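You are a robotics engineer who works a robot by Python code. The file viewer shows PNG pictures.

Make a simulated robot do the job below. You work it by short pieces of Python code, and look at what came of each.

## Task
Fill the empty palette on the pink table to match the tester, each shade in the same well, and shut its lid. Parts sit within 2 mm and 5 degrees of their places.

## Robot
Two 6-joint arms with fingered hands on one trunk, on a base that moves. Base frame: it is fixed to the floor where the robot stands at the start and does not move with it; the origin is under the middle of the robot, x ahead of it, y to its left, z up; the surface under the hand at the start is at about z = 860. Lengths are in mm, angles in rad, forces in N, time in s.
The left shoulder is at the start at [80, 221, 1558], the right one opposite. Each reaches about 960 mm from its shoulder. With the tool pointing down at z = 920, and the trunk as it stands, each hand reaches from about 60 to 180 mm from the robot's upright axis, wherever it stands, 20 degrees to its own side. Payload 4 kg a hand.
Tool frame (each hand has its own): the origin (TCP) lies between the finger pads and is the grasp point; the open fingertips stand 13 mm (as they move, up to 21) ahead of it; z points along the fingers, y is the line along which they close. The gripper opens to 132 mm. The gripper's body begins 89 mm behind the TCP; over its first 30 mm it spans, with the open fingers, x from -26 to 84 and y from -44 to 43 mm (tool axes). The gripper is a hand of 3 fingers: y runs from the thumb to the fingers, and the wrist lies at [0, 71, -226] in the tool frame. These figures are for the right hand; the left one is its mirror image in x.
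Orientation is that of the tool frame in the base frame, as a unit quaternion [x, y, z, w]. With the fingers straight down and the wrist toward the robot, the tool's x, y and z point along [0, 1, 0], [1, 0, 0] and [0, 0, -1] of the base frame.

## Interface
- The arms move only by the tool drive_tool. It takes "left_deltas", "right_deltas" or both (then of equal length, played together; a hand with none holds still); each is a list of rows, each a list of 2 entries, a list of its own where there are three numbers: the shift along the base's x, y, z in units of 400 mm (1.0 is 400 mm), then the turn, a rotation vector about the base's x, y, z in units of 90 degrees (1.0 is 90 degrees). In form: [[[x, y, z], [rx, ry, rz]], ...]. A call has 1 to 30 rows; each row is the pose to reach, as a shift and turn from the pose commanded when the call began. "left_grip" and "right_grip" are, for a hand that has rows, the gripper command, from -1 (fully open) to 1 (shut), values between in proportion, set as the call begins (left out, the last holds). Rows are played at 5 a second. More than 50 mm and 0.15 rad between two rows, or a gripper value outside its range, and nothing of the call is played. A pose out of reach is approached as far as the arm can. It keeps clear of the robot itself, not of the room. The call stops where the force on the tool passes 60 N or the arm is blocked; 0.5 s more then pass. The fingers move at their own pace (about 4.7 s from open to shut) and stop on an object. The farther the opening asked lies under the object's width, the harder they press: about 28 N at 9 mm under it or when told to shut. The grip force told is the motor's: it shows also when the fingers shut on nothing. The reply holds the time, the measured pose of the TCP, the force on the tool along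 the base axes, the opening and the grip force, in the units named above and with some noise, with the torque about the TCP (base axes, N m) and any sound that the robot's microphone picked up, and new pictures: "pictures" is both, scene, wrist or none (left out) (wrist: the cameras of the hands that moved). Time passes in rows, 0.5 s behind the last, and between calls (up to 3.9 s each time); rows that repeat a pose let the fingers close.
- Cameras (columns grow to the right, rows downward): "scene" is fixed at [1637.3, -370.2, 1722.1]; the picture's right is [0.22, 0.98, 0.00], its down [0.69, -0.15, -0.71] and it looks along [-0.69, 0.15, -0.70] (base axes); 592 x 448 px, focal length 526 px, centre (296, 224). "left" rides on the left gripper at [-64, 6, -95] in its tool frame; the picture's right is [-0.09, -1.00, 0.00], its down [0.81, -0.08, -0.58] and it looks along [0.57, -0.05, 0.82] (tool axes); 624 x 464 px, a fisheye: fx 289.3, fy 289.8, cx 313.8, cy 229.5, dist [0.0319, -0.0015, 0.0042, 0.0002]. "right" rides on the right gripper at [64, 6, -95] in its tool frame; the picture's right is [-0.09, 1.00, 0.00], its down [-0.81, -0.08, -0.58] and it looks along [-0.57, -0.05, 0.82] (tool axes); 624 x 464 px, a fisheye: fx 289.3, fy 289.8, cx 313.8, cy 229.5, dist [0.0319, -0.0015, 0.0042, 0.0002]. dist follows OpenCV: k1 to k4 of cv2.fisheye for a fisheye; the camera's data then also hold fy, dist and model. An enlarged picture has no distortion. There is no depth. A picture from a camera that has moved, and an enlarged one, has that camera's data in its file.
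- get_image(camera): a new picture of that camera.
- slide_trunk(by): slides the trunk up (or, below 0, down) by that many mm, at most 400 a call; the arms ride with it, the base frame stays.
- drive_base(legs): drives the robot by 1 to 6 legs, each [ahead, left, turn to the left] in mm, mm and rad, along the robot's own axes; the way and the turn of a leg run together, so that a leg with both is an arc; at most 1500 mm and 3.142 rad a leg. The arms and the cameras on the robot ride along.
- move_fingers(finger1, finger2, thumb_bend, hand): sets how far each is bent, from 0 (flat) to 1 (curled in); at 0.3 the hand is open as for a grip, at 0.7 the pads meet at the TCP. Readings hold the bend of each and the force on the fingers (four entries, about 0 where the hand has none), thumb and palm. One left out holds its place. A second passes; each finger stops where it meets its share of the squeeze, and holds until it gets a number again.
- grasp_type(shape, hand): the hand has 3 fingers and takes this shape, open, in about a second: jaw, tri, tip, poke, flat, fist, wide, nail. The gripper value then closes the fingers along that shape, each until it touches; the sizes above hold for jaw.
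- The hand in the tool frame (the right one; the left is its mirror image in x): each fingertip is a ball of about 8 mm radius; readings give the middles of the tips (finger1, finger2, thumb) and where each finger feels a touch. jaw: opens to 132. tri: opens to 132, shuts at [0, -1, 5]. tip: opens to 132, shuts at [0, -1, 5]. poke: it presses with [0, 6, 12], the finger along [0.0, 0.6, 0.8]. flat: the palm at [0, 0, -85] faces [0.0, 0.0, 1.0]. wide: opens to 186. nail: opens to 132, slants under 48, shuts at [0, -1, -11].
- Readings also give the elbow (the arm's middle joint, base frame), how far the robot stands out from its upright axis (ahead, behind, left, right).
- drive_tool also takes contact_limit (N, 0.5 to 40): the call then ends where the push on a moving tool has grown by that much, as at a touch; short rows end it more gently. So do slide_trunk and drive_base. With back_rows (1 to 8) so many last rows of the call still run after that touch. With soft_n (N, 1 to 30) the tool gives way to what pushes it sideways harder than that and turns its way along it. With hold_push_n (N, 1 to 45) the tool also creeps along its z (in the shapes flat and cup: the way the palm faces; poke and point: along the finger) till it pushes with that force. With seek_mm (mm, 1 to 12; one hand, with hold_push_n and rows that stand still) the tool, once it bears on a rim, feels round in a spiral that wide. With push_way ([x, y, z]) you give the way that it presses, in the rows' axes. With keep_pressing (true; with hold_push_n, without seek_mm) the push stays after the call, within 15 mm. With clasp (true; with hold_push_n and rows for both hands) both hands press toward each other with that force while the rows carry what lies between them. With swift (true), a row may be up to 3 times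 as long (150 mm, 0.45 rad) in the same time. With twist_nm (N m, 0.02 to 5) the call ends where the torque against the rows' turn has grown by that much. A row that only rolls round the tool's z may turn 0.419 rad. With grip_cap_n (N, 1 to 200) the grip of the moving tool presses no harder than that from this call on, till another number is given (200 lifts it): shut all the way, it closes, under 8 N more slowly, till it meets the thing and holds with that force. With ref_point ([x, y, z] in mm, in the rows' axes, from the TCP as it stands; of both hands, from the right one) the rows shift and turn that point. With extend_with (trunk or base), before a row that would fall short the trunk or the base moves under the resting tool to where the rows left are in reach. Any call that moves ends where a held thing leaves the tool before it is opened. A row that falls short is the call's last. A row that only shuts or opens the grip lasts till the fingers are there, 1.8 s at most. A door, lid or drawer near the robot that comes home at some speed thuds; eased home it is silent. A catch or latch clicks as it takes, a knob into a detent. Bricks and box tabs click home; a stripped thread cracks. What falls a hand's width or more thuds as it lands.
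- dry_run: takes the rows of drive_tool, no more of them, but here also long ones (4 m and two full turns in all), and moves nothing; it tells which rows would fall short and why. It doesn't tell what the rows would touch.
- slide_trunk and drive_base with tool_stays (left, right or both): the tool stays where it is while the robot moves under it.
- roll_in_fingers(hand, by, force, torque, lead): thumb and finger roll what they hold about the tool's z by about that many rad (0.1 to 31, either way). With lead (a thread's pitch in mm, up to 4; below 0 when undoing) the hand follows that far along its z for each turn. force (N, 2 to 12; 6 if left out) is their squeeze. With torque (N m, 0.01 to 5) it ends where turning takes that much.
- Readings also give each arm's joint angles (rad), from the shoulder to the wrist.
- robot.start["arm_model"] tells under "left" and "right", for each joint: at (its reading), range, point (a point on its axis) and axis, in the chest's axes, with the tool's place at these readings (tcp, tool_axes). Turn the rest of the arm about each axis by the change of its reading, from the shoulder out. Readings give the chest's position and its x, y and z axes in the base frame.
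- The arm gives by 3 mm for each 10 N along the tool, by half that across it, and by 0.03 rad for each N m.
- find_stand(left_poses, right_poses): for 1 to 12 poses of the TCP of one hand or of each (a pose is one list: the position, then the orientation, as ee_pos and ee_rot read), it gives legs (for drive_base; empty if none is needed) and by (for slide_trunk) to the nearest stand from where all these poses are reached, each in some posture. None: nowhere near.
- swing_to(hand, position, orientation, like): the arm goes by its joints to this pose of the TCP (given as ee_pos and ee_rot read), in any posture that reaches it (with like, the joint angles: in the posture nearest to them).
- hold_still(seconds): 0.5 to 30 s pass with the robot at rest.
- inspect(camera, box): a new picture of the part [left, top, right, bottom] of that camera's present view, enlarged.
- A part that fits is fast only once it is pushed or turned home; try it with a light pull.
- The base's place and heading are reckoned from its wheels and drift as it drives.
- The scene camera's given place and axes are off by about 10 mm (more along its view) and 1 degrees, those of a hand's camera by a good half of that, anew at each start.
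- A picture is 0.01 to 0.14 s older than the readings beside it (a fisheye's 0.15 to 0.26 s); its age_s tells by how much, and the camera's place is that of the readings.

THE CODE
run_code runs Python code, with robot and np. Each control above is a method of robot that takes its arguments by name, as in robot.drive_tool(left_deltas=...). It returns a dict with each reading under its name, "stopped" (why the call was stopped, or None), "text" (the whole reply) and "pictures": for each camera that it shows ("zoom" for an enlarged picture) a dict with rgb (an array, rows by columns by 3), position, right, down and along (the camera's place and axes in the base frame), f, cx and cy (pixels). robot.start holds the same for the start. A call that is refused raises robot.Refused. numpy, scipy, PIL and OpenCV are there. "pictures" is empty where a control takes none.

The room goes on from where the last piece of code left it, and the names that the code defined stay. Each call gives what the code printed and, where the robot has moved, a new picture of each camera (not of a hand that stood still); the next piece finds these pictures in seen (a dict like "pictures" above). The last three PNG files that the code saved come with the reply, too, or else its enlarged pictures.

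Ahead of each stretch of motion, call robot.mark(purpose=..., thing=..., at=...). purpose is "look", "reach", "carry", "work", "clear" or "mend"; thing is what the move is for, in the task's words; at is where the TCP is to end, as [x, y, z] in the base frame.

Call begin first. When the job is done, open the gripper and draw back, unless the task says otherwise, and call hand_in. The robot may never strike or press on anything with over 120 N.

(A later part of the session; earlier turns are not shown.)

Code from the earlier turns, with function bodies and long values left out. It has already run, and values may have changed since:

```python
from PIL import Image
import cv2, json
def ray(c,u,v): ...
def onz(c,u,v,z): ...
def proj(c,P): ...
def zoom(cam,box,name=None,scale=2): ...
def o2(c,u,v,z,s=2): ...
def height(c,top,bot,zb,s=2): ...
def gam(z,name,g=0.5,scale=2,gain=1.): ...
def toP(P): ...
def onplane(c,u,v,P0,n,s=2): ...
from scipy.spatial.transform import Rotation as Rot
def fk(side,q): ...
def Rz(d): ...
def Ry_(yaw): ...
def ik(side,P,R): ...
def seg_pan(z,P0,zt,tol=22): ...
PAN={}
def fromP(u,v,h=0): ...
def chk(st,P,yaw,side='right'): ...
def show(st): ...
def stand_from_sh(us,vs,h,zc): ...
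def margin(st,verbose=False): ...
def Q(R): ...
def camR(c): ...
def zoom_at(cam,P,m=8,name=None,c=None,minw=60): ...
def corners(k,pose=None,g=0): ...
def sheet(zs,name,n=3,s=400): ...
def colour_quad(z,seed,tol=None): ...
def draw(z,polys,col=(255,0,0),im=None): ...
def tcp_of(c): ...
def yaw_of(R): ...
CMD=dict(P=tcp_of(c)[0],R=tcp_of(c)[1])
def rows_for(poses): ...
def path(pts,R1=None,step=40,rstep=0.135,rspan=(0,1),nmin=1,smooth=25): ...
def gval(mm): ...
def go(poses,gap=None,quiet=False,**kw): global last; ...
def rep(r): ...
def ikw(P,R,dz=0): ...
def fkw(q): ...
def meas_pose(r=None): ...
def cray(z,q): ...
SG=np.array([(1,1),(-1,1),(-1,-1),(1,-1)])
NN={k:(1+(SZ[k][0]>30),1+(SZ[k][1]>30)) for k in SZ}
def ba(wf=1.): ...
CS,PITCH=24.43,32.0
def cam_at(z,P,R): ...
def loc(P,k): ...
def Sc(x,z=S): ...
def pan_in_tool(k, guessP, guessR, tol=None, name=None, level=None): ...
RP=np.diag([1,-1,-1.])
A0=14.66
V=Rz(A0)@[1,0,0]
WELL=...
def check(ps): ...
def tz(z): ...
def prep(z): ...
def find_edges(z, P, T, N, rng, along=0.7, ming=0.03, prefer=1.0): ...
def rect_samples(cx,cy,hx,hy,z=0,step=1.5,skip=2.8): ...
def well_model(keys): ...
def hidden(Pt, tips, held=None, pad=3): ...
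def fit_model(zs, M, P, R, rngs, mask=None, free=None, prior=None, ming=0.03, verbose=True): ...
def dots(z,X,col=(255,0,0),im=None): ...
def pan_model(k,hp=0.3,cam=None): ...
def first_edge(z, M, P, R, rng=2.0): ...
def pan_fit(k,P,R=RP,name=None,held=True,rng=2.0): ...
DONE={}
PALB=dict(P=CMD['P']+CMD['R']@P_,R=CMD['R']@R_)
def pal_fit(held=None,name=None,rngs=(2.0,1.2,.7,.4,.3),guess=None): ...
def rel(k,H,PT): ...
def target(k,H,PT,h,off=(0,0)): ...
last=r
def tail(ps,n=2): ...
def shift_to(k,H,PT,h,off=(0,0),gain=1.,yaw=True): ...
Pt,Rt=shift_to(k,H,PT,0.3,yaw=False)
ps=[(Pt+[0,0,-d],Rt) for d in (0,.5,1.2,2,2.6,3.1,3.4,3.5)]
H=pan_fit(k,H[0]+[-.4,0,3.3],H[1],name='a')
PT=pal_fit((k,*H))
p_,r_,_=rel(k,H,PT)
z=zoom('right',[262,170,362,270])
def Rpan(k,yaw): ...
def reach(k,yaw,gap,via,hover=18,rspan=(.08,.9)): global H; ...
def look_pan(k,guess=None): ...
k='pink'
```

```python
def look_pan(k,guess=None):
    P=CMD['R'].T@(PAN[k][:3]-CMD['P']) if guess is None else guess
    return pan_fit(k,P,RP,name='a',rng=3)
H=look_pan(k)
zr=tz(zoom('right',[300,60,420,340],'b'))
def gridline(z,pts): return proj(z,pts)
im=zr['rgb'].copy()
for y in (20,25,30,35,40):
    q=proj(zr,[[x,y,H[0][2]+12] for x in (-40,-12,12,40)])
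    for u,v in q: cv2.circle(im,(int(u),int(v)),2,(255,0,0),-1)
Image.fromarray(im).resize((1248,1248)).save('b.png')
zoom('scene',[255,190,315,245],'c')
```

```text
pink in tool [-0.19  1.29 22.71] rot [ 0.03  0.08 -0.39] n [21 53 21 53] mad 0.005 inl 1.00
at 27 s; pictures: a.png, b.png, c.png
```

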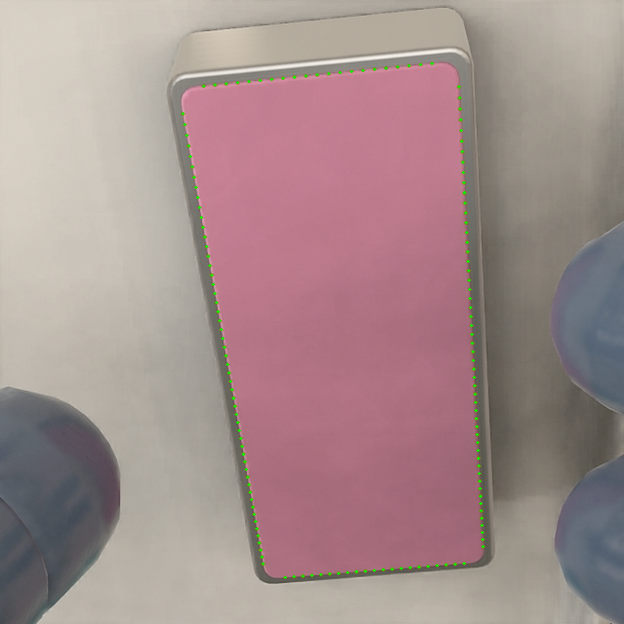

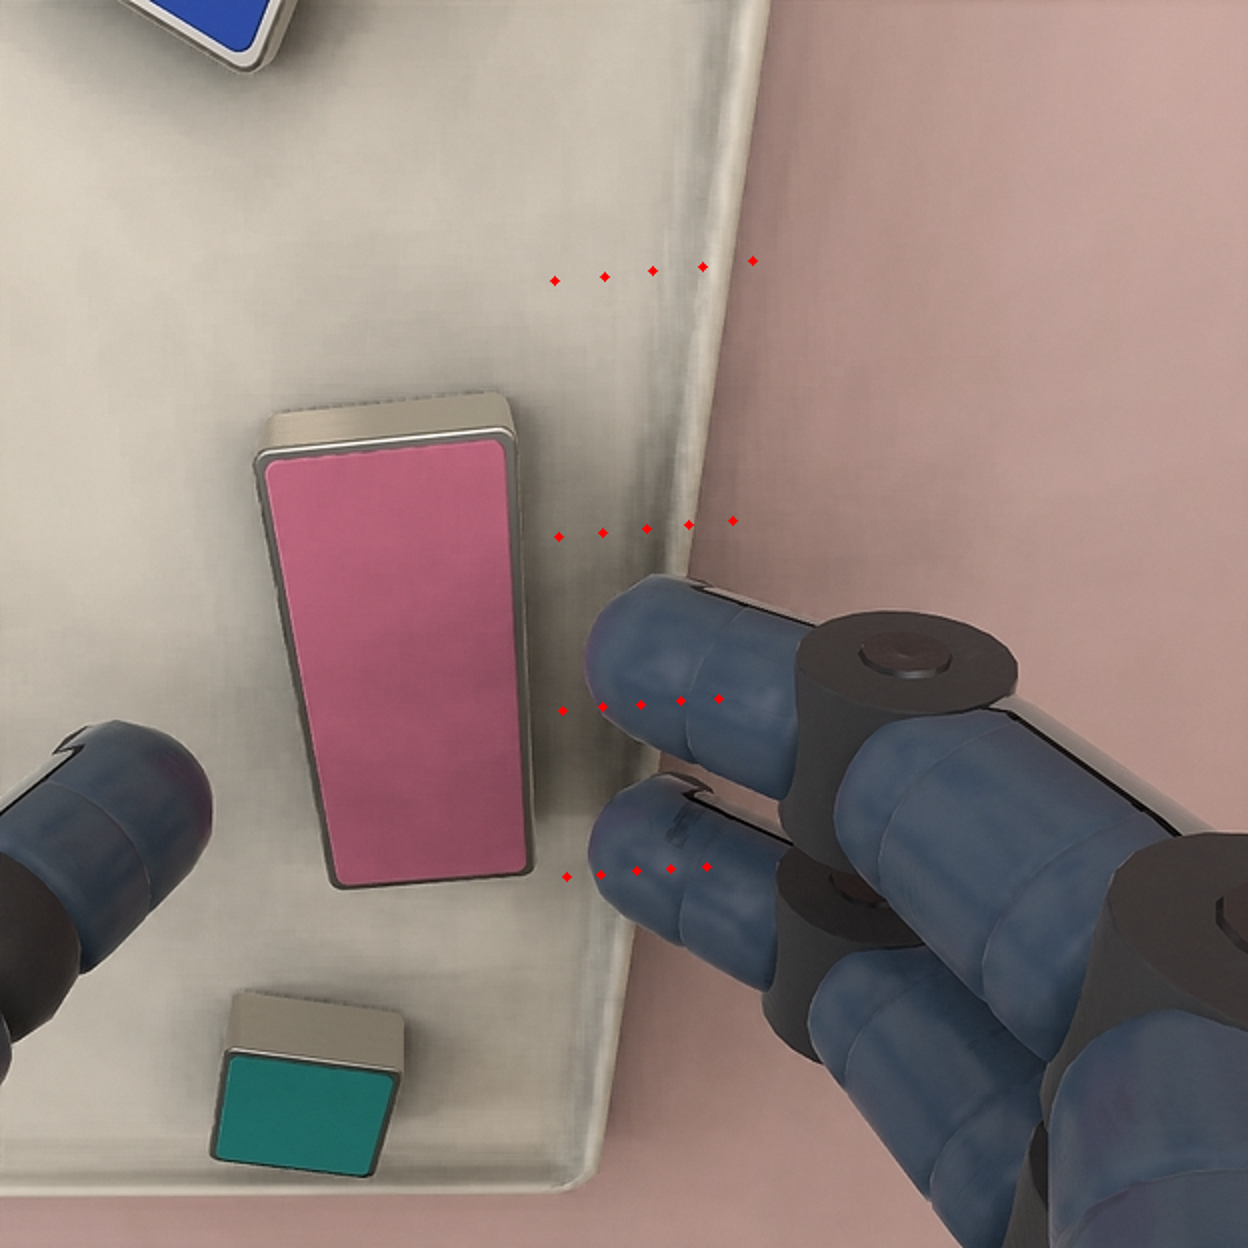

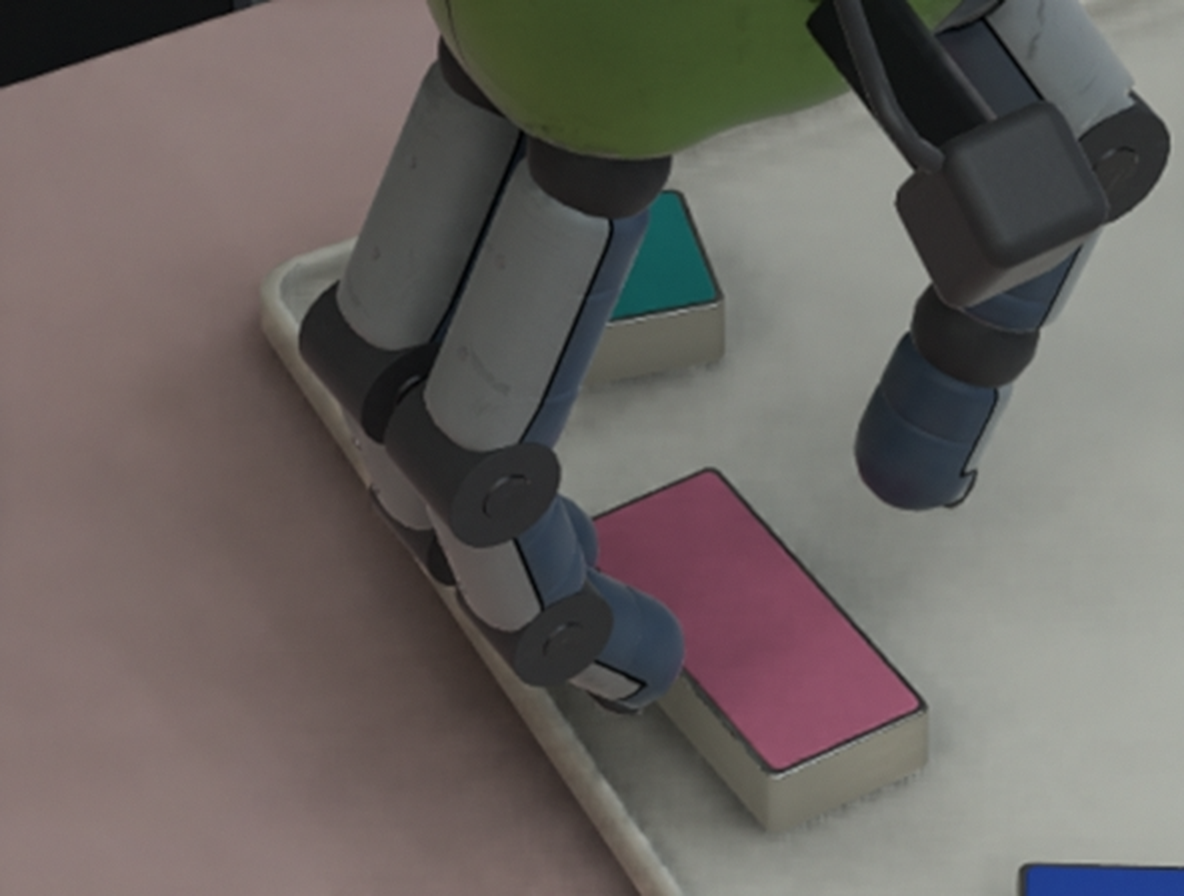

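```python
def descend(k,zt,gap=None,**kw):
    global H
    ya=np.degrees(Rot.from_matrix(H[1]@RP.T).as_rotvec()[2])
    Rt=CMD['R']@Rz(ya+0.3);Pt=CMD['P']+CMD['R']@H[0]-Rt@np.array([0,-0.3,zt])
    r=go(tail(path([Pt],Rt,step=8)),gap=gap,**kw)
    H=pan_fit(k,[0,-.3,zt],RP,name='a')
def pinch(k,cap=6):
    global H
    r=go([(CMD['P'],CMD['R'])],gap=18+(NN[k][1]-1)*PITCH,grip_cap_n=cap)
    H=pan_fit(k,*H,name='a')
descend(k,5.2,gap=33,contact_limit=3)
if not last['stopped'] and abs(H[0][2]-5.2)<1.3: pinch(k)
```

```text
t 28.7 stopped None | tcp [ 799.94 -181.73  882.06] err [2.47 0.65 0.02] roterr [-0.07  0.04 -0.4 ] F [-0.6, 0.3, 1.7] gap 31.8 gf 0.0 [0.0, 2.5, 0.0, 0.0, 0.1, 0.0] tips [[12.2, 25.5, 4.9], [-12.1, 24.5, 5.0], [0.4, -25.7, 3.4]]
    ['right_touch: [-, [-12.7, 27.2, 12.6], -]', "right joints allow a turn about the tool's z of: [0.698, -0.349]"]
pink in tool [-1.23 -0.61  5.9 ] rot [ 0.05 -0.08 -0.39] n [21 53 21 53] mad 0.012 inl 1.00
t 29.7 stopped None | tcp [ 799.39 -182.23  880.34] err [ 1.92  0.15 -1.7 ] roterr [-0.07  0.02 -0.31] F [0.2, 0.4, -0.2] gap 24.9 gf 6.5 [2.7, 3.1, 0.0, 0.0, 5.5, 0.0] tips [[11.6, 20.1, 4.5], [-11.6, 19.2, 5.1], [0.3, -19.5, 3.7]]
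    ['left_mean force: [0.07, 0.04, 0.11]', 'right_mean force: [0.14, 0.08, 0.99]', 'right_touch: [[12.1, 13.7, 4.5], [-10.2, 13.9, 4.9], [-0.2, -12.6, 4.4]]', "right joints allow a turn about the tool's z of: [0.698, -0.349]"]
pink in tool [-0.68  0.11  3.84] rot [1.31 0.29 0.25] n [21 39 21 26] mad 0.008 inl 1.00
at 30 s; pictures: scene, right, a.png
```

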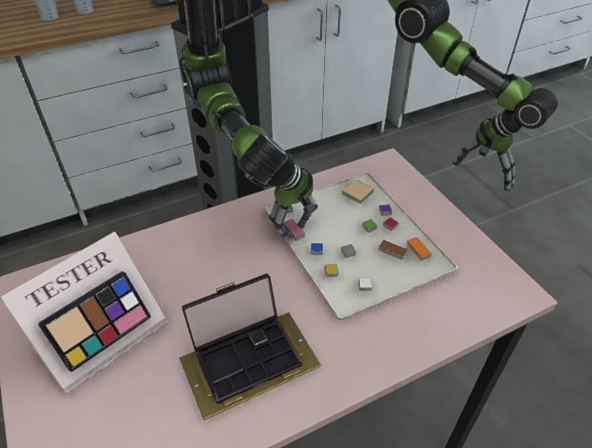

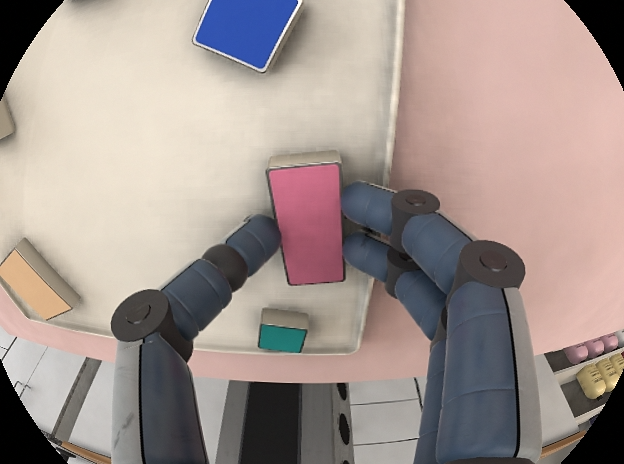

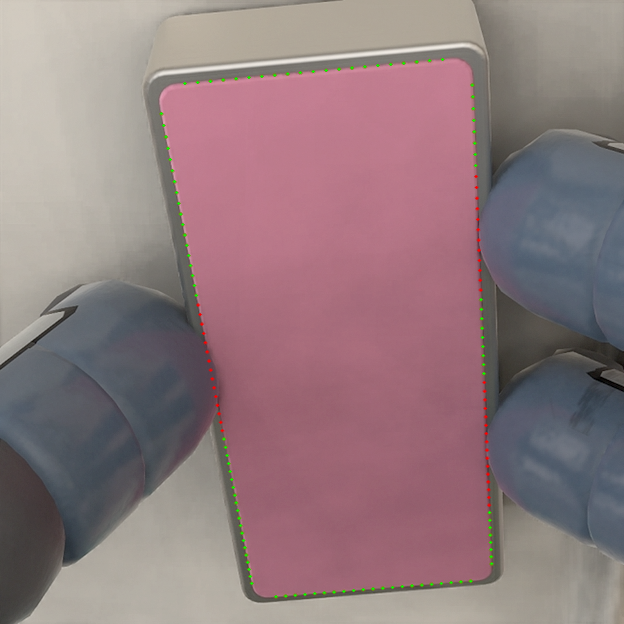

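```python
def carry(k,yaw,via,h=9,rspan=(.08,.9),lift=40):
    global H,PT
    Rn=Ry_(A0+yaw);Rb=PALB['R'];r=Rb.T@Rn@H[1];ya=round(Rot.from_matrix(r).as_euler('zyx',degrees=True)[0]/90)*90
    Rb0=Rz(Rot.from_matrix(Rb).as_euler('zyx',degrees=True)[0])
    Rt=Rb0@Rz(ya)@H[1].T;Pt=PALB['P']+Rb0@np.array([WELL[k][1],WELL[k][0],h+12])-Rt@H[0]
    ps=tail(path([CMD['P']+[0,0,lift]]+via+[np.r_[Pt[:2],923]+V*4,Pt],Rt,step=42,rspan=rspan,smooth=50),3)
    assert check(ps)
    robot.mark(purpose='carry',thing=k+' pan',at=(Pt-[0,0,h+3]).tolist())
    go(ps)
    look(k)
def look(k,name=None,dH=(0,0,0)):
    global H,PT,RL
    H=pan_fit(k,H[0]+dH,H[1]);PT=pal_fit((k,*H),name=name);RL=rel(k,H,PT)
    w=(27+(np.array(NN[k])-1)*PITCH)/2+7;c=tz(robot.get_image(camera='right')['pictures']['right'])
    gam(zoom_at('right',np.vstack([H[0]+np.c_[SG*w,np.full(4,zz)] for zz in (0,14)]),m=2,c=c),'a',.7,1)
carry(k,-180,[fromP(200,45,48)],h=8,rspan=(.08,.97))
```

```text
21 every row is in reach
t 34.7 stopped None | tcp [1134.85 -279.1   899.84] err [ 1.99  0.85 -0.95] roterr [ 0.08 -0.29 -0.12] F [0.4, -0.4, -0.2] gap 23.6 gf 5.9 [2.3, 2.6, 0.1, 0.1, 5.0, 0.0] tips [[11.6, 20.1, 4.5], [-11.6, 19.2, 5.1], [0.3, -19.5, 3.7]]
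    ['right_touch: [[12.4, 14.4, 4.9], [-10.6, 12.9, 5.0], [-0.4, -14.4, 3.7]]', "right joints allow a turn about the tool's z of: [0.0, -1.745]"]
pink in tool [-0.75 -0.19  3.94] rot [ 0.   -0.24  0.18] n [21 39 21 26] mad 0.006 inl 0.92
palette [1113.26 -334.27  877.98] moved [-1.11 -0.18  1.02] eul [-0.1   0.25 14.98] n 416 mad 0.017 inl 0.99
   pink bottom off well: v 0.76 u 0.28  h 7.10  yaw 0.47 tilt [ 1.07 -0.63]
at 35 s; pictures: scene, right, a.png
```

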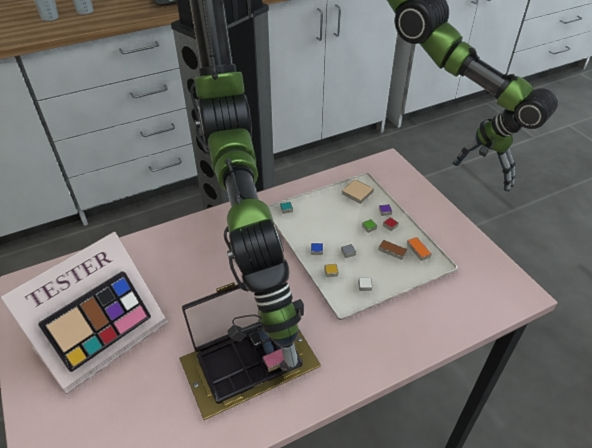

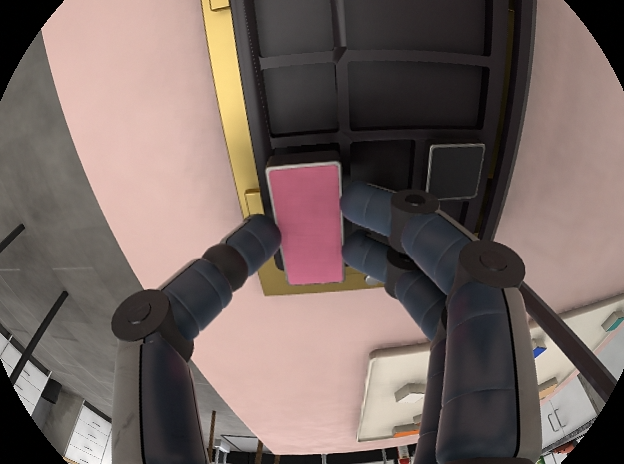

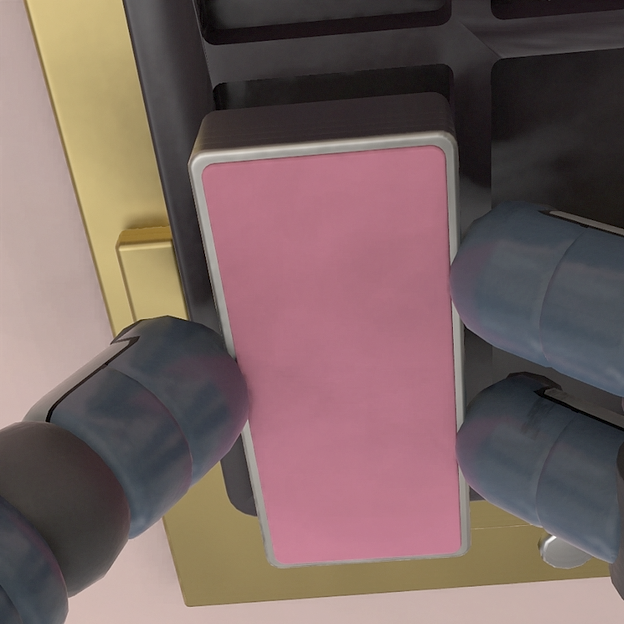

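```python
print(last['right_joint angles'])
Pt,Rt=target(k,H,PT,1.0)
r=go(tail(path([Pt],Rt,step=8),3));look(k)
```

```text
[0.632, 0.391, 0.0, 1.25, 0.188, -0.979, 2.85]
t 35.5 stopped None | tcp [1133.01 -280.53  893.68] err [ 1.17 -0.19 -1.02] roterr [ 0.17  0.04 -0.05] F [0.4, -0.2, -0.4] gap 23.6 gf 5.7 [2.2, 2.7, 0.1, 0.0, 5.0, 0.0] tips [[11.6, 20.1, 4.5], [-11.6, 19.2, 5.1], [0.3, -19.5, 3.7]]
    ['right_touch: [[12.3, 13.3, 5.2], [-11.0, 13.1, 5.3], [-0.1, -14.1, 4.3]]', "right joints allow a turn about the tool's z of: [0.0, -1.92]"]
pink in tool [-0.71 -0.16  3.86] rot [-0.03 -0.22  0.17] n [21 39 21 27] mad 0.006 inl 0.86
palette [1114.61 -334.8   876.71] moved [ 1.35 -0.52 -1.27] eul [-0.27  0.   14.99] n 374 mad 0.014 inl 0.97
   pink bottom off well: v -1.19 u 0.79  h 2.37  yaw 0.00 tilt [ 0.28 -0.15]
at 36 s; pictures: scene, right, a.png
```

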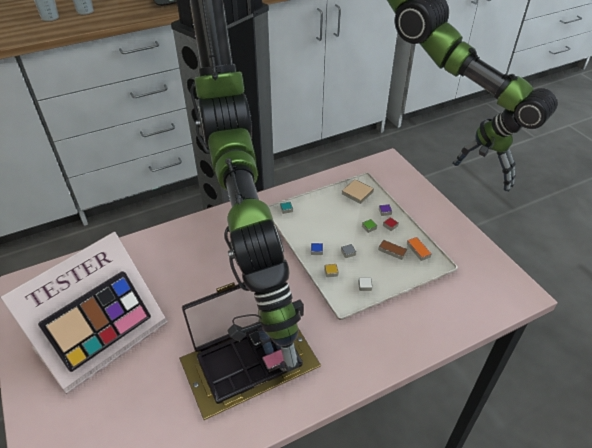

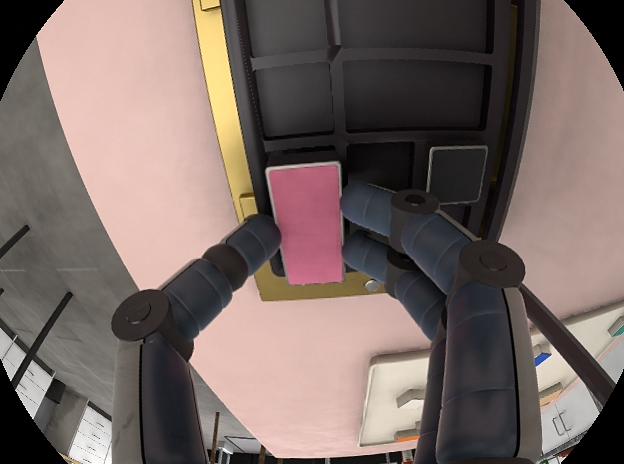

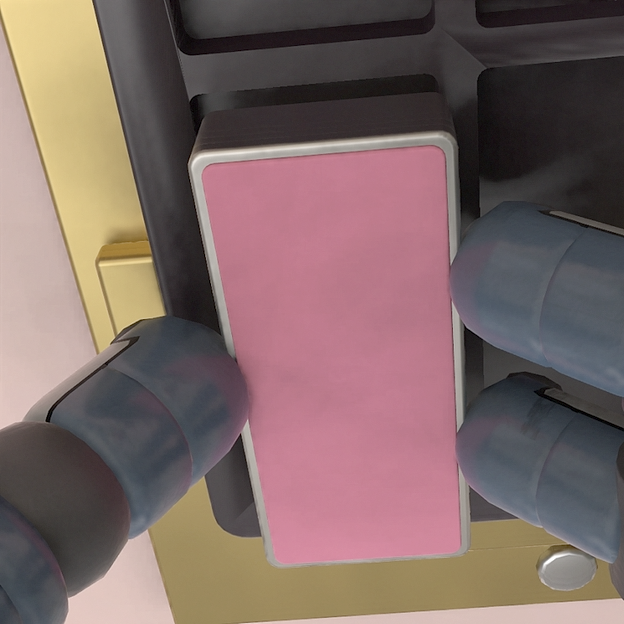

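```python
Pt,Rt=shift_to(k,H,PT,1.2,yaw=False,gain=.85)
r=go(tail(path([Pt],Rt,step=8),3));look(k)
```

```text
t 36.4 stopped None | tcp [1134.52 -278.65  891.68] err [ 1.53  2.09 -1.86] roterr [ 0.15  0.12 -0.09] F [0.1, -0.4, -0.1] gap 23.6 gf 5.4 [2.3, 2.8, 0.0, 0.1, 5.0, 0.0] tips [[11.6, 20.1, 4.5], [-11.6, 19.2, 5.1], [0.3, -19.5, 3.7]]
    ['right_touch: [[11.7, 14.2, 5.0], [-11.3, 13.6, 3.9], [0.1, -14.5, 4.4]]', "right joints allow a turn about the tool's z of: [0.0, -1.92]"]
pink in tool [-0.72 -0.17  3.87] rot [-0.05 -0.24  0.17] n [21 39 21 27] mad 0.005 inl 0.86
palette [1114.49 -335.19  877.48] moved [-0.13 -0.39  0.78] eul [-0.24 -0.02 14.99] n 392 mad 0.015 inl 0.98
   pink bottom off well: v 0.04 u 0.49  h 0.37  yaw 0.00 tilt [ 0.32 -0.13]
at 36 s; pictures: scene, a.png
```

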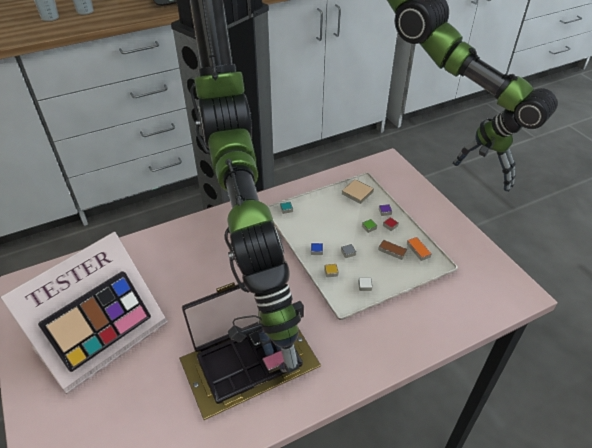

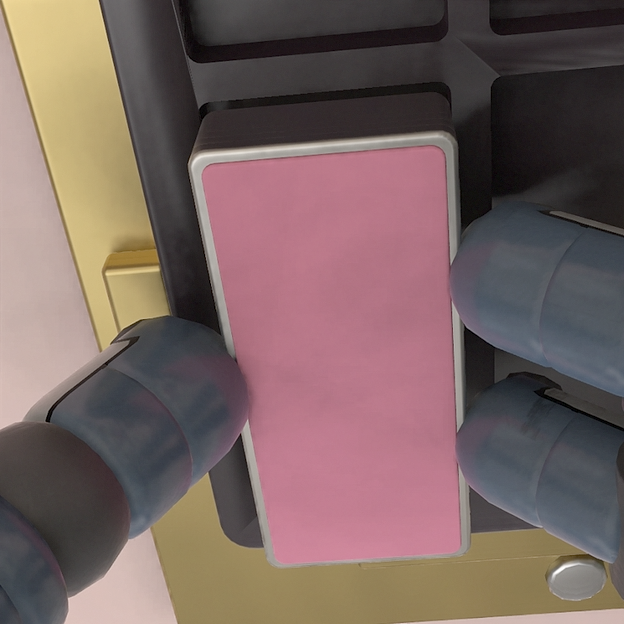

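```python
def insert(k,h=-3.3,gain=1.):
    h0=RL[2][2];Pt,Rt=shift_to(k,H,PT,h0,yaw=False,gain=gain);D=h0-h
    ps=[(Pt+[0,0,-D*f],Rt) for f in (0.03,.2,.45,.7,.9,.98,1)]
    go(ps,contact_limit=2.5);look(k)
def release(k):
    global H
    robot.mark(purpose='clear',thing=k+' pan',at=CMD['P'].tolist())
    go([(CMD['P'],CMD['R'])],gap=36+(NN[k][1]-1)*PITCH)
    H=(PT[0]+PT[1]@np.array([WELL[k][1],WELL[k][0],5.75]),H[1])
    look(k)
    if RL[2][2]<-5.7 and abs(RL[2][:2]).max()<1.2: DONE[k]=RL[:2];print('SEATED',k)
insert(k)
if RL[2][2]<-2 and np.degrees(np.abs(RL[1][:2,2]).max())<2: release(k)
```

```text
t 38.2 stopped None | tcp [1134.52 -281.45  890.02] err [ 1.44 -0.23  0.15] roterr [ 0.21  0.03 -0.12] F [1.2, -0.3, 1.0] gap 23.8 gf 6.7 [2.2, 2.6, 0.0, 0.0, 5.4, 0.1] tips [[11.6, 20.1, 4.5], [-11.6, 19.2, 5.1], [-0.3, -21.0, 3.9]]
    ['right_touch: [[11.6, 13.0, 5.5], [-10.8, 12.9, 5.2], [-0.6, -15.1, 6.0]]', "right joints allow a turn about the tool's z of: [0.0, -1.745]"]
pink in tool [-0.71 -0.17  3.87] rot [-0.05 -0.23  0.17] n [21 45 21 27] mad 0.005 inl 0.86
palette [1113.87 -335.02  876.49] moved [-0.62  0.17 -0.99] eul [-0.23  0.06 15.01] n 392 mad 0.019 inl 0.99
   pink bottom off well: v 0.57 u -0.33  h -2.26  yaw -0.02 tilt [ 0.24 -0.12]
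t 39.3 stopped None | tcp [1134.86 -280.13  887.59] err [ 1.78  1.09 -2.28] roterr [ 0.16  0.09 -0.08] F [0.2, -0.1, 0.1] gap 34.4 gf 0.0 [0.0, 0.1, 0.1, 0.0, 0.0, 0.1] tips [[11.6, 26.1, 5.1], [-11.9, 26.6, 4.9], [0.0, -26.6, 5.4]]
    ['left_mean force: [0.07, 0.16, -0.03]', 'right_mean force: [-0.01, 0.35, 0.17]', "right joints allow a turn about the tool's z of: [0.0, -1.745]"]
pink in tool [-1.33  0.11  6.42] rot [ 0.28 -0.18 -0.05] n [21 53 21 49] mad 0.006 inl 0.88
palette [1114.08 -334.78  877.81] moved [0.21 0.24 1.32] eul [-0.23  0.09 15.01] n 395 mad 0.022 inl 0.99
   pink bottom off well: v 0.10 u 0.10  h -6.13  yaw 0.20 tilt [-0.12 -0.06]
SEATED pink
at 39 s; pictures: scene, right, a.png
```

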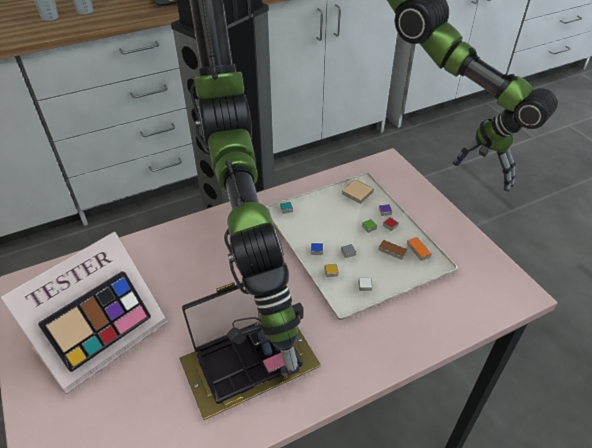

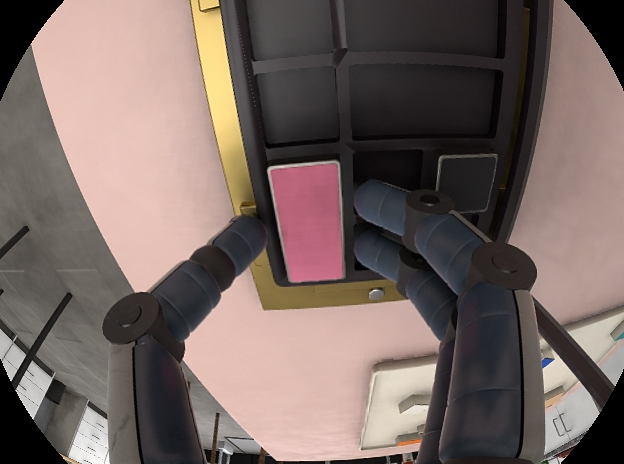

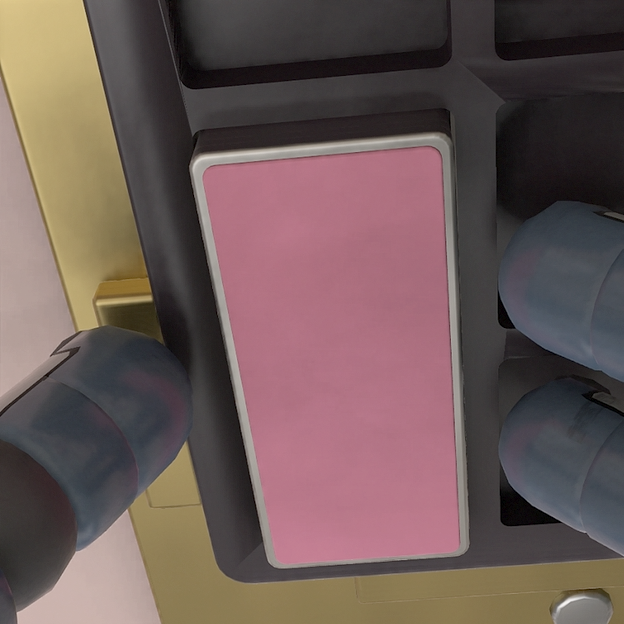

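```python
def reach(k,yaw,gap,via,hover=16,rspan=(.04,.9)):
    global H
    Pt=PAN[k][:3]+[0,0,4+hover]
    ps=tail(path([CMD['P']+[0,0,34]]+via+[Pt+[0,0,16],Pt],Ry_(yaw),step=44,rspan=rspan,smooth=45),3)
    assert check(ps)
    robot.mark(purpose='reach',thing=k+' pan',at=(PAN[k][:3]+[0,0,5]).tolist())
    r=go(ps,gap=gap)
    H=look_pan(k)
k='purple';reach(k,PAN[k][3]-180,36,[fromP(190,20,48)])
```

```text
19 every row is in reach
t 43.8 stopped None | tcp [779.01  50.36 897.26] err [ 1.31  1.73 -0.29] roterr [ 0.19 -0.25 -0.26] F [-0.1, 0.3, -0.1] gap 34.6 gf 0.1 [0.0, 0.0, 0.0, 0.1, 0.0, 0.0] tips [[11.6, 26.1, 5.1], [-11.9, 26.6, 4.9], [0.0, -26.6, 5.4]]
    ['left_mean force: [-0.06, -0.03, -0.2]', 'right_mean force: [-0.01, -0.26, -0.06]', "right joints allow a turn about the tool's z of: [0.349, -1.396]"]
purple in tool [ 0.68  1.56 20.44] rot [-0.18 -0.03 -0.31] n [21 21 21 21] mad 0.002 inl 1.00
at 44 s; pictures: scene, right, a.png
```

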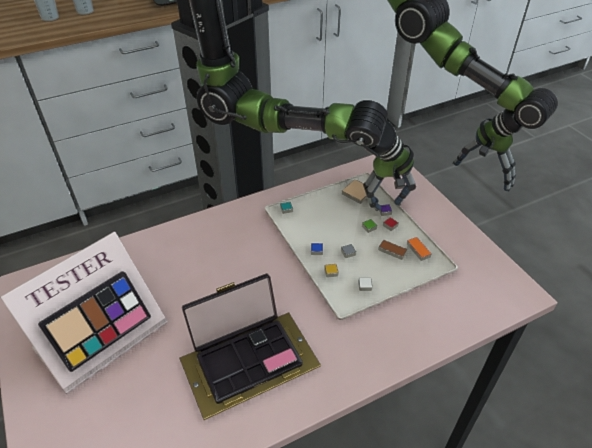

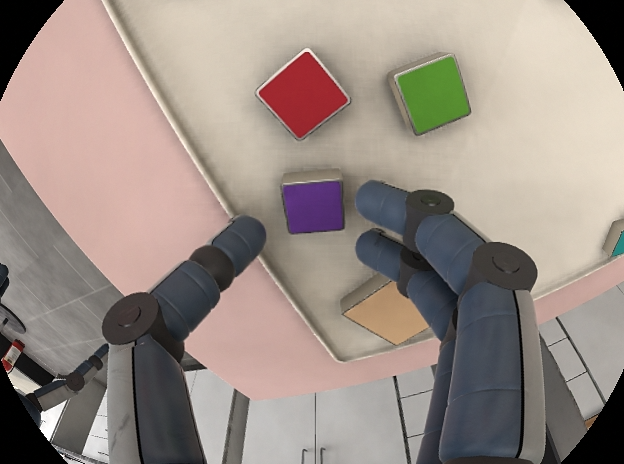

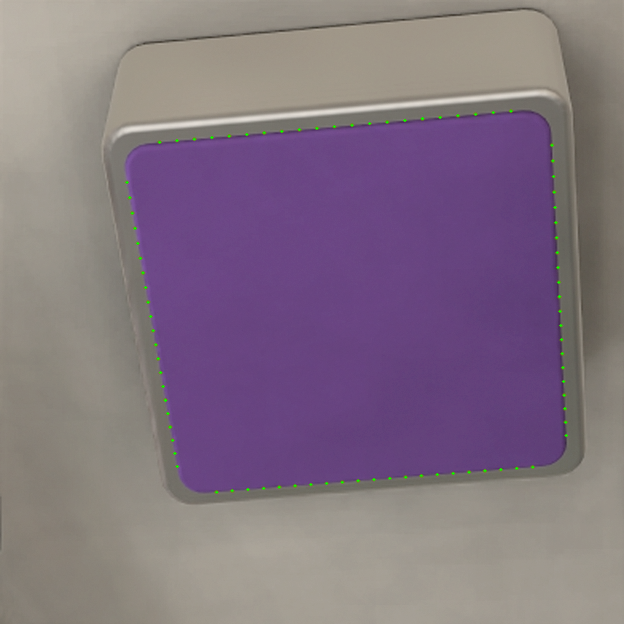

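```python
def update_pan(kk):
    P,R=pan_fit(kk,CMD['R'].T@(PAN[kk][:3]-CMD['P']),CMD['R'].T@Rz(PAN[kk][3]),rng=3)
    Pb,Rb=CMD['P']+CMD['R']@P,CMD['R']@R;new=np.r_[Pb[:2],877.3,np.degrees(np.arctan2(Rb[1,0],Rb[0,0]))];print(kk,new,new-PAN[kk]);PAN[kk]=new
update_pan('red');update_pan('green')
def descend(k,zt,gap=None,xt=0.2,**kw):
    global H
    ya=np.degrees(Rot.from_matrix(H[1]@RP.T).as_rotvec()[2])
    Rt=CMD['R']@Rz(ya if abs(ya)>1.2 else 0);Pt=CMD['P']+CMD['R']@H[0]-Rt@np.array([xt,-0.2,zt])
    r=go(tail(path([Pt],Rt,step=10),3),gap=gap,**kw)
    H=pan_fit(k,[0,-.2,zt],RP,name='a')
descend(k,6.2)
if not last['stopped'] and abs(H[0][2]-6)<1.3 and abs(H[0][0])<1.0: pinch(k)
```

```text
red in tool [49.71  2.   20.75] rot [ -0.36  -0.33 -34.11] n [21 21 21 21] mad 0.002 inl 1.00
red [827.21  43.78 877.3   30.83] [ 0.7  -1.04 -0.25  0.54]
green in tool [47.99 53.06 20.69] rot [ -0.07  -0.29 -21.86] n [21 21 21 21] mad 0.001 inl 1.00
green [822.56  -7.1  877.3   18.57] [ 0.86 -1.24 -0.25  0.29]
t 44.9 stopped None | tcp [779.17  47.35 881.4 ] err [ 1.1   0.52 -1.91] roterr [ 0.25 -0.22 -0.26] F [0.5, -0.5, 0.4] gap 34.6 gf 0.0 [0.1, 0.1, 0.0, 0.0, 0.0, 0.1] tips [[11.6, 26.1, 5.1], [-11.9, 26.6, 4.9], [0.0, -26.6, 5.4]]
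    ['left_mean force: [-0.35, 0.04, -0.28]', 'right_mean force: [-0.54, 0.58, 0.04]', "right joints allow a turn about the tool's z of: [0.349, -1.396]"]
purple in tool [-0.82 -0.3   5.64] rot [-0.16 -0.06 -0.28] n [21 21 21 21] mad 0.001 inl 1.00
t 46.2 stopped None | tcp [779.18  47.36 881.39] err [ 1.11  0.52 -1.92] roterr [ 0.25 -0.23 -0.27] F [0.0, -0.2, -1.2] gap 23.9 gf 5.9 [2.6, 3.1, 0.1, 0.0, 5.7, 0.0] tips [[12.3, 20.4, 4.6], [-11.8, 19.5, 5.2], [0.9, -18.9, 4.2]]
    ['left_mean force: [0.11, 0.11, 0.06]', 'right_mean force: [0.19, 0.12, -0.08]', 'right_touch: [[11.8, 14.4, 5.8], [-11.3, 14.2, 6.7], [-0.1, -13.5, 6.6]]', "right joints allow a turn about the tool's z of: [0.349, -1.396]"]
purple in tool [-0.96  0.79  4.69] rot [1.   0.51 0.2 ] n [21  8 20  9] mad 0.001 inl 1.00
at 46 s; pictures: scene, right, a.png
```

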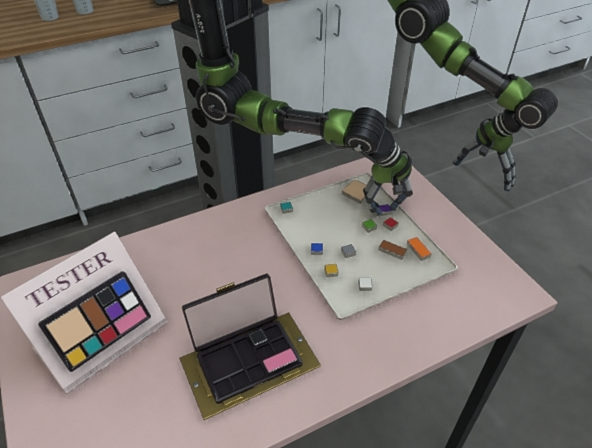

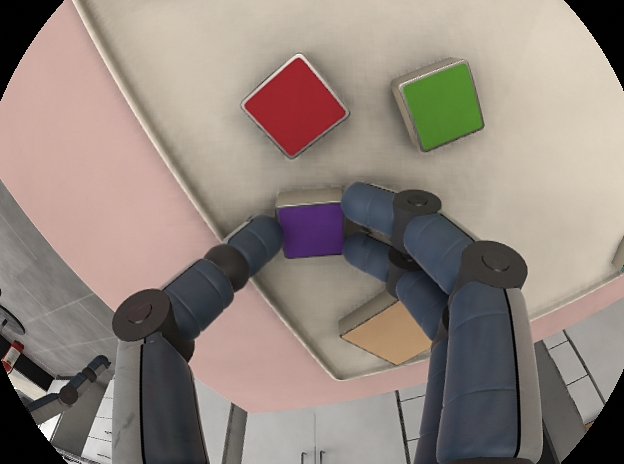

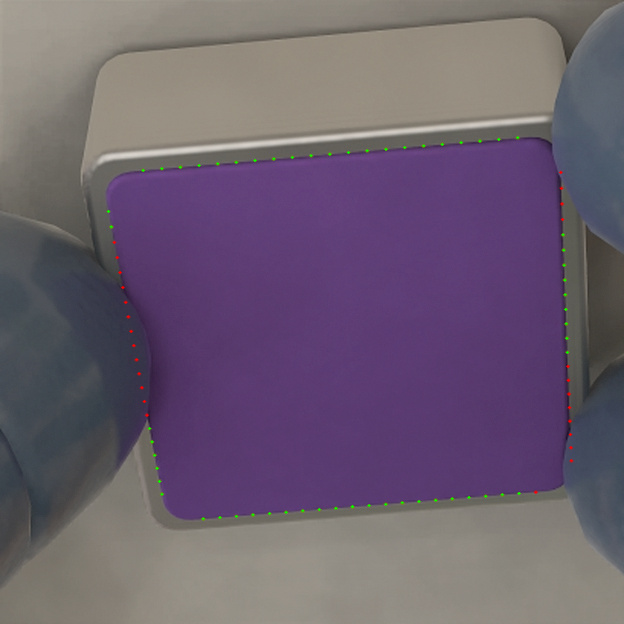

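```python
PALY={-90:(np.array([1114.6,-333.9,878.0]),15.08),-180:(np.array([1113.7,-334.5,877.9]),14.99)}
def carry(k,yaw,via,h=8,rspan=(.08,.85),lift=40):
    global H,PT
    PALB.update(P=PALY[yaw][0].copy(),R=Rz(PALY[yaw][1]))
    ya=np.degrees(Rot.from_matrix(H[1]@RP.T).as_rotvec()[2])
    Rt=Ry_(PALY[yaw][1]+yaw+ya);Pt=PALB['P']+PALB['R']@np.array([WELL[k][1],WELL[k][0],h+12])-Rt@H[0]
    ps=tail(path([CMD['P']+[0,0,lift]]+via+[np.r_[Pt[:2],926],Pt],Rt,step=42,rspan=rspan,smooth=50),3)
    assert check(ps)
    robot.mark(purpose='carry',thing=k+' pan',at=(Pt-[0,0,h+3]).tolist())
    go(ps)
    look(k)
carry(k,-90,[fromP(200,8,50)],h=6)
```

```text
20 every row is in reach
t 51.0 stopped None | tcp [1107.25 -302.32  900.71] err [ 0.26 -0.33  0.03] roterr [ 0.18 -0.05 -0.04] F [-0.4, 0.2, 0.4] gap 25.2 gf 6.0 [2.6, 2.6, 0.1, 0.1, 5.2, 0.1] tips [[11.6, 20.3, 5.1], [-11.8, 19.5, 5.2], [-0.4, -19.2, 3.7]]
    ['left_mean force: [-0.34, 0.08, -0.05]', 'right_mean force: [0.03, 0.02, 0.06]', 'right_touch: [[12.8, 14.0, 5.2], [-11.1, 14.2, 5.7], [0.2, -13.3, 5.0]]', "right joints allow a turn about the tool's z of: [1.571, -4.363]"]
purple in tool [-1.34  0.27  4.67] rot [1.03 1.93 0.29] n [21  7 21 10] mad 0.006 inl 1.00
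palette [1113.6  -333.52  877.33] moved [-1.    0.38 -0.67] eul [-0.09 -0.02 14.96] n 623 mad 0.024 inl 0.89
   purple bottom off well: v 0.82 u 0.10  h 6.75  yaw 0.05 tilt [-1.91 -1.13]
at 51 s; pictures: scene, right, a.png
```

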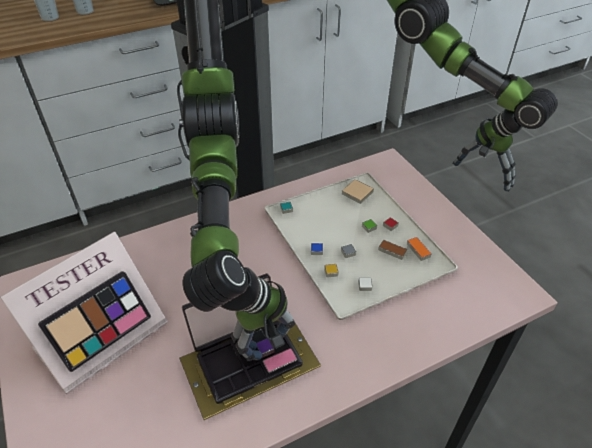

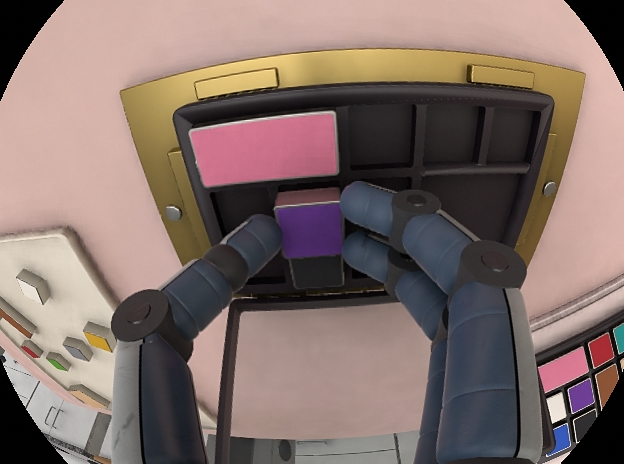

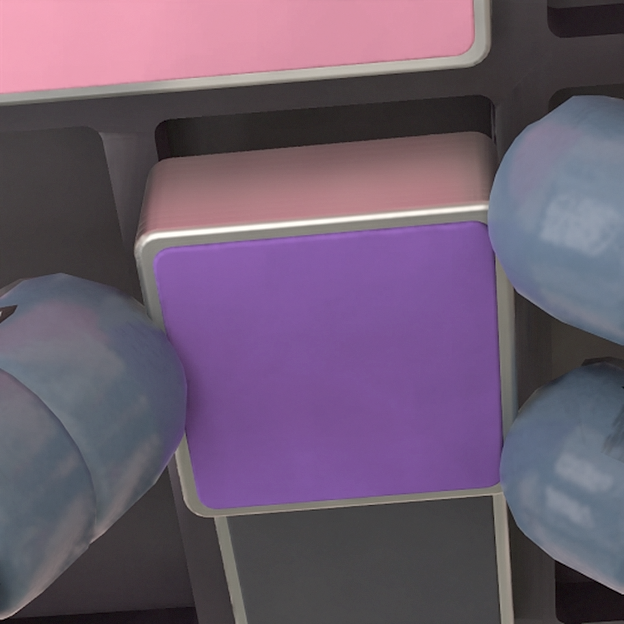

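```python
def mouth(k,h=1.0,off=(0,0),gain=1.):
    Pt,Rt=shift_to(k,H,PT,h,off=off,yaw=abs(RL[2][3])>(.8 if NN[k]==(1,1) else .4),gain=gain)
    go(tail(path([Pt],Rt,step=10),3));look(k)
def finish(k,h=-3.6):
    if np.abs(RL[2][:2]).max()<.8:
        insert(k,h=h,gain=.8)
        if RL[2][2]<-1.8 and np.degrees(np.abs(RL[1][:2,2]).max())<3: release(k)
mouth(k);finish(k,-4)
```

```text
t 51.8 stopped None | tcp [1106.92 -300.57  893.07] err [ 0.69  1.73 -1.87] roterr [ 0.14  0.09 -0.05] F [-0.1, -0.2, -0.2] gap 25.2 gf 6.6 [2.6, 2.6, 0.1, 0.1, 5.2, 0.0] tips [[11.6, 20.3, 5.1], [-11.8, 19.5, 5.2], [-0.4, -19.2, 3.7]]
    ['left_mean force: [0.15, 0.03, 0.48]', 'right_mean force: [-0.33, 0.27, -0.17]', 'right_touch: [[11.7, 13.8, 6.2], [-11.5, 14.2, 5.8], [0.2, -13.1, 5.3]]', "right joints allow a turn about the tool's z of: [1.571, -1.047]"]
purple in tool [-1.27  0.31  4.51] rot [1.02 1.93 0.29] n [21  7 21 10] mad 0.005 inl 1.00
palette [1114.23 -334.54  876.78] moved [ 0.63 -1.02 -0.55] eul [-0.12 -0.02 14.96] n 593 mad 0.027 inl 0.91
   purple bottom off well: v -0.27 u 1.11  h 1.72  yaw 0.04 tilt [-1.91 -1.15]
at 52 s; pictures: scene, right, a.png
```

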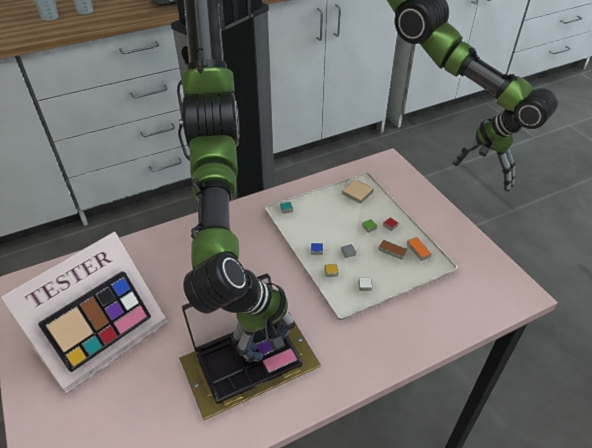

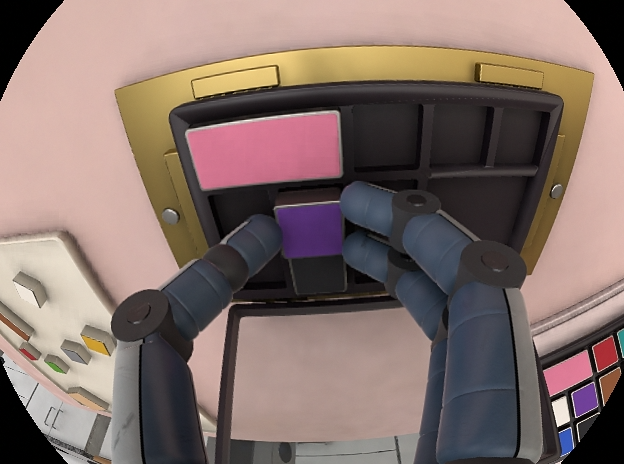

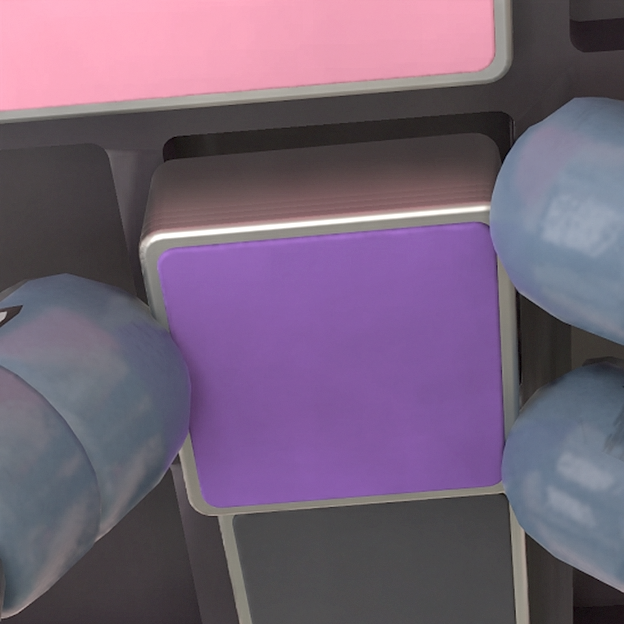

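```python
def insert(k,h=-3.3,gain=1.,off=(-.25,0)):
    h0=RL[2][2];Pt,Rt=shift_to(k,H,PT,h0,yaw=False,gain=gain,off=off)
    hs=[max(h0*.6,min(h0,1.2)),min(h0,.7),-.2,h*.35,h*.65,h*.9,h*.98,h]
    go([(Pt+[0,0,x-h0],Rt) for x in hs],contact_limit=2.5);look(k)
def ok_in(): return RL[2][2]<-1.8 and np.degrees(np.abs(RL[1][:2,2]).max())<3
insert(k,h=-4.2)
if ok_in(): release(k)
```

```text
t 53.8 stopped None | tcp [1107.52 -302.29  888.74] err [ 0.98  1.08 -0.28] roterr [ 0.12 -0.03 -0.05] F [-0.4, 0.5, -0.1] gap 25.2 gf 5.9 [3.2, 2.5, 0.0, 0.0, 5.4, 0.1] tips [[11.6, 20.3, 5.1], [-11.8, 19.5, 5.2], [-0.4, -19.2, 3.7]]
    ['right_touch: [[12.2, 14.2, 6.1], [-11.1, 13.8, 6.0], [-0.1, -12.8, 4.5]]', "right joints allow a turn about the tool's z of: [1.571, -0.873]"]
purple in tool [-1.28  0.29  4.52] rot [0.99 1.99 0.29] n [21  7 21 10] mad 0.006 inl 1.00
palette [1114.28 -334.85  876.35] moved [ 0.05 -0.31 -0.43] eul [-0.09  0.01 14.96] n 603 mad 0.024 inl 0.89
   purple bottom off well: v -0.22 u 0.33  h -3.79  yaw 0.05 tilt [-2.   -1.08]
t 54.9 stopped None | tcp [1107.67 -301.85  888.82] err [ 1.13  1.52 -0.2 ] roterr [ 0.09 -0.06 -0.05] F [0.0, 0.6, 1.4] gap 33.7 gf 0.1 [1.5, 0.0, 0.0, 0.0, 0.0, 0.0] tips [[12.2, 25.2, 4.4], [-11.5, 25.1, 5.0], [0.0, -25.5, 4.3]]
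    ['left_mean force: [0.08, -0.02, -0.15]', 'right_mean force: [-0.07, 0.2, 0.87]', 'right_touch: [[15.2, 23.7, 13.8], -, -]', "right joints allow a turn about the tool's z of: [1.571, -0.873]"]
purple in tool [-0.88 -0.08  6.74] rot [-0.05  0.17 -0.91] n [21 21 21 21] mad 0.002 inl 1.00
palette [1114.12 -334.53  876.68] moved [-0.17  0.32  0.33] eul [-0.09  0.07 14.97] n 611 mad 0.024 inl 0.90
   purple bottom off well: v -0.11 u 0.13  h -6.35  yaw 1.22 tilt [-0.24 -0.04]
SEATED purple
at 55 s; pictures: scene, right, a.png
```

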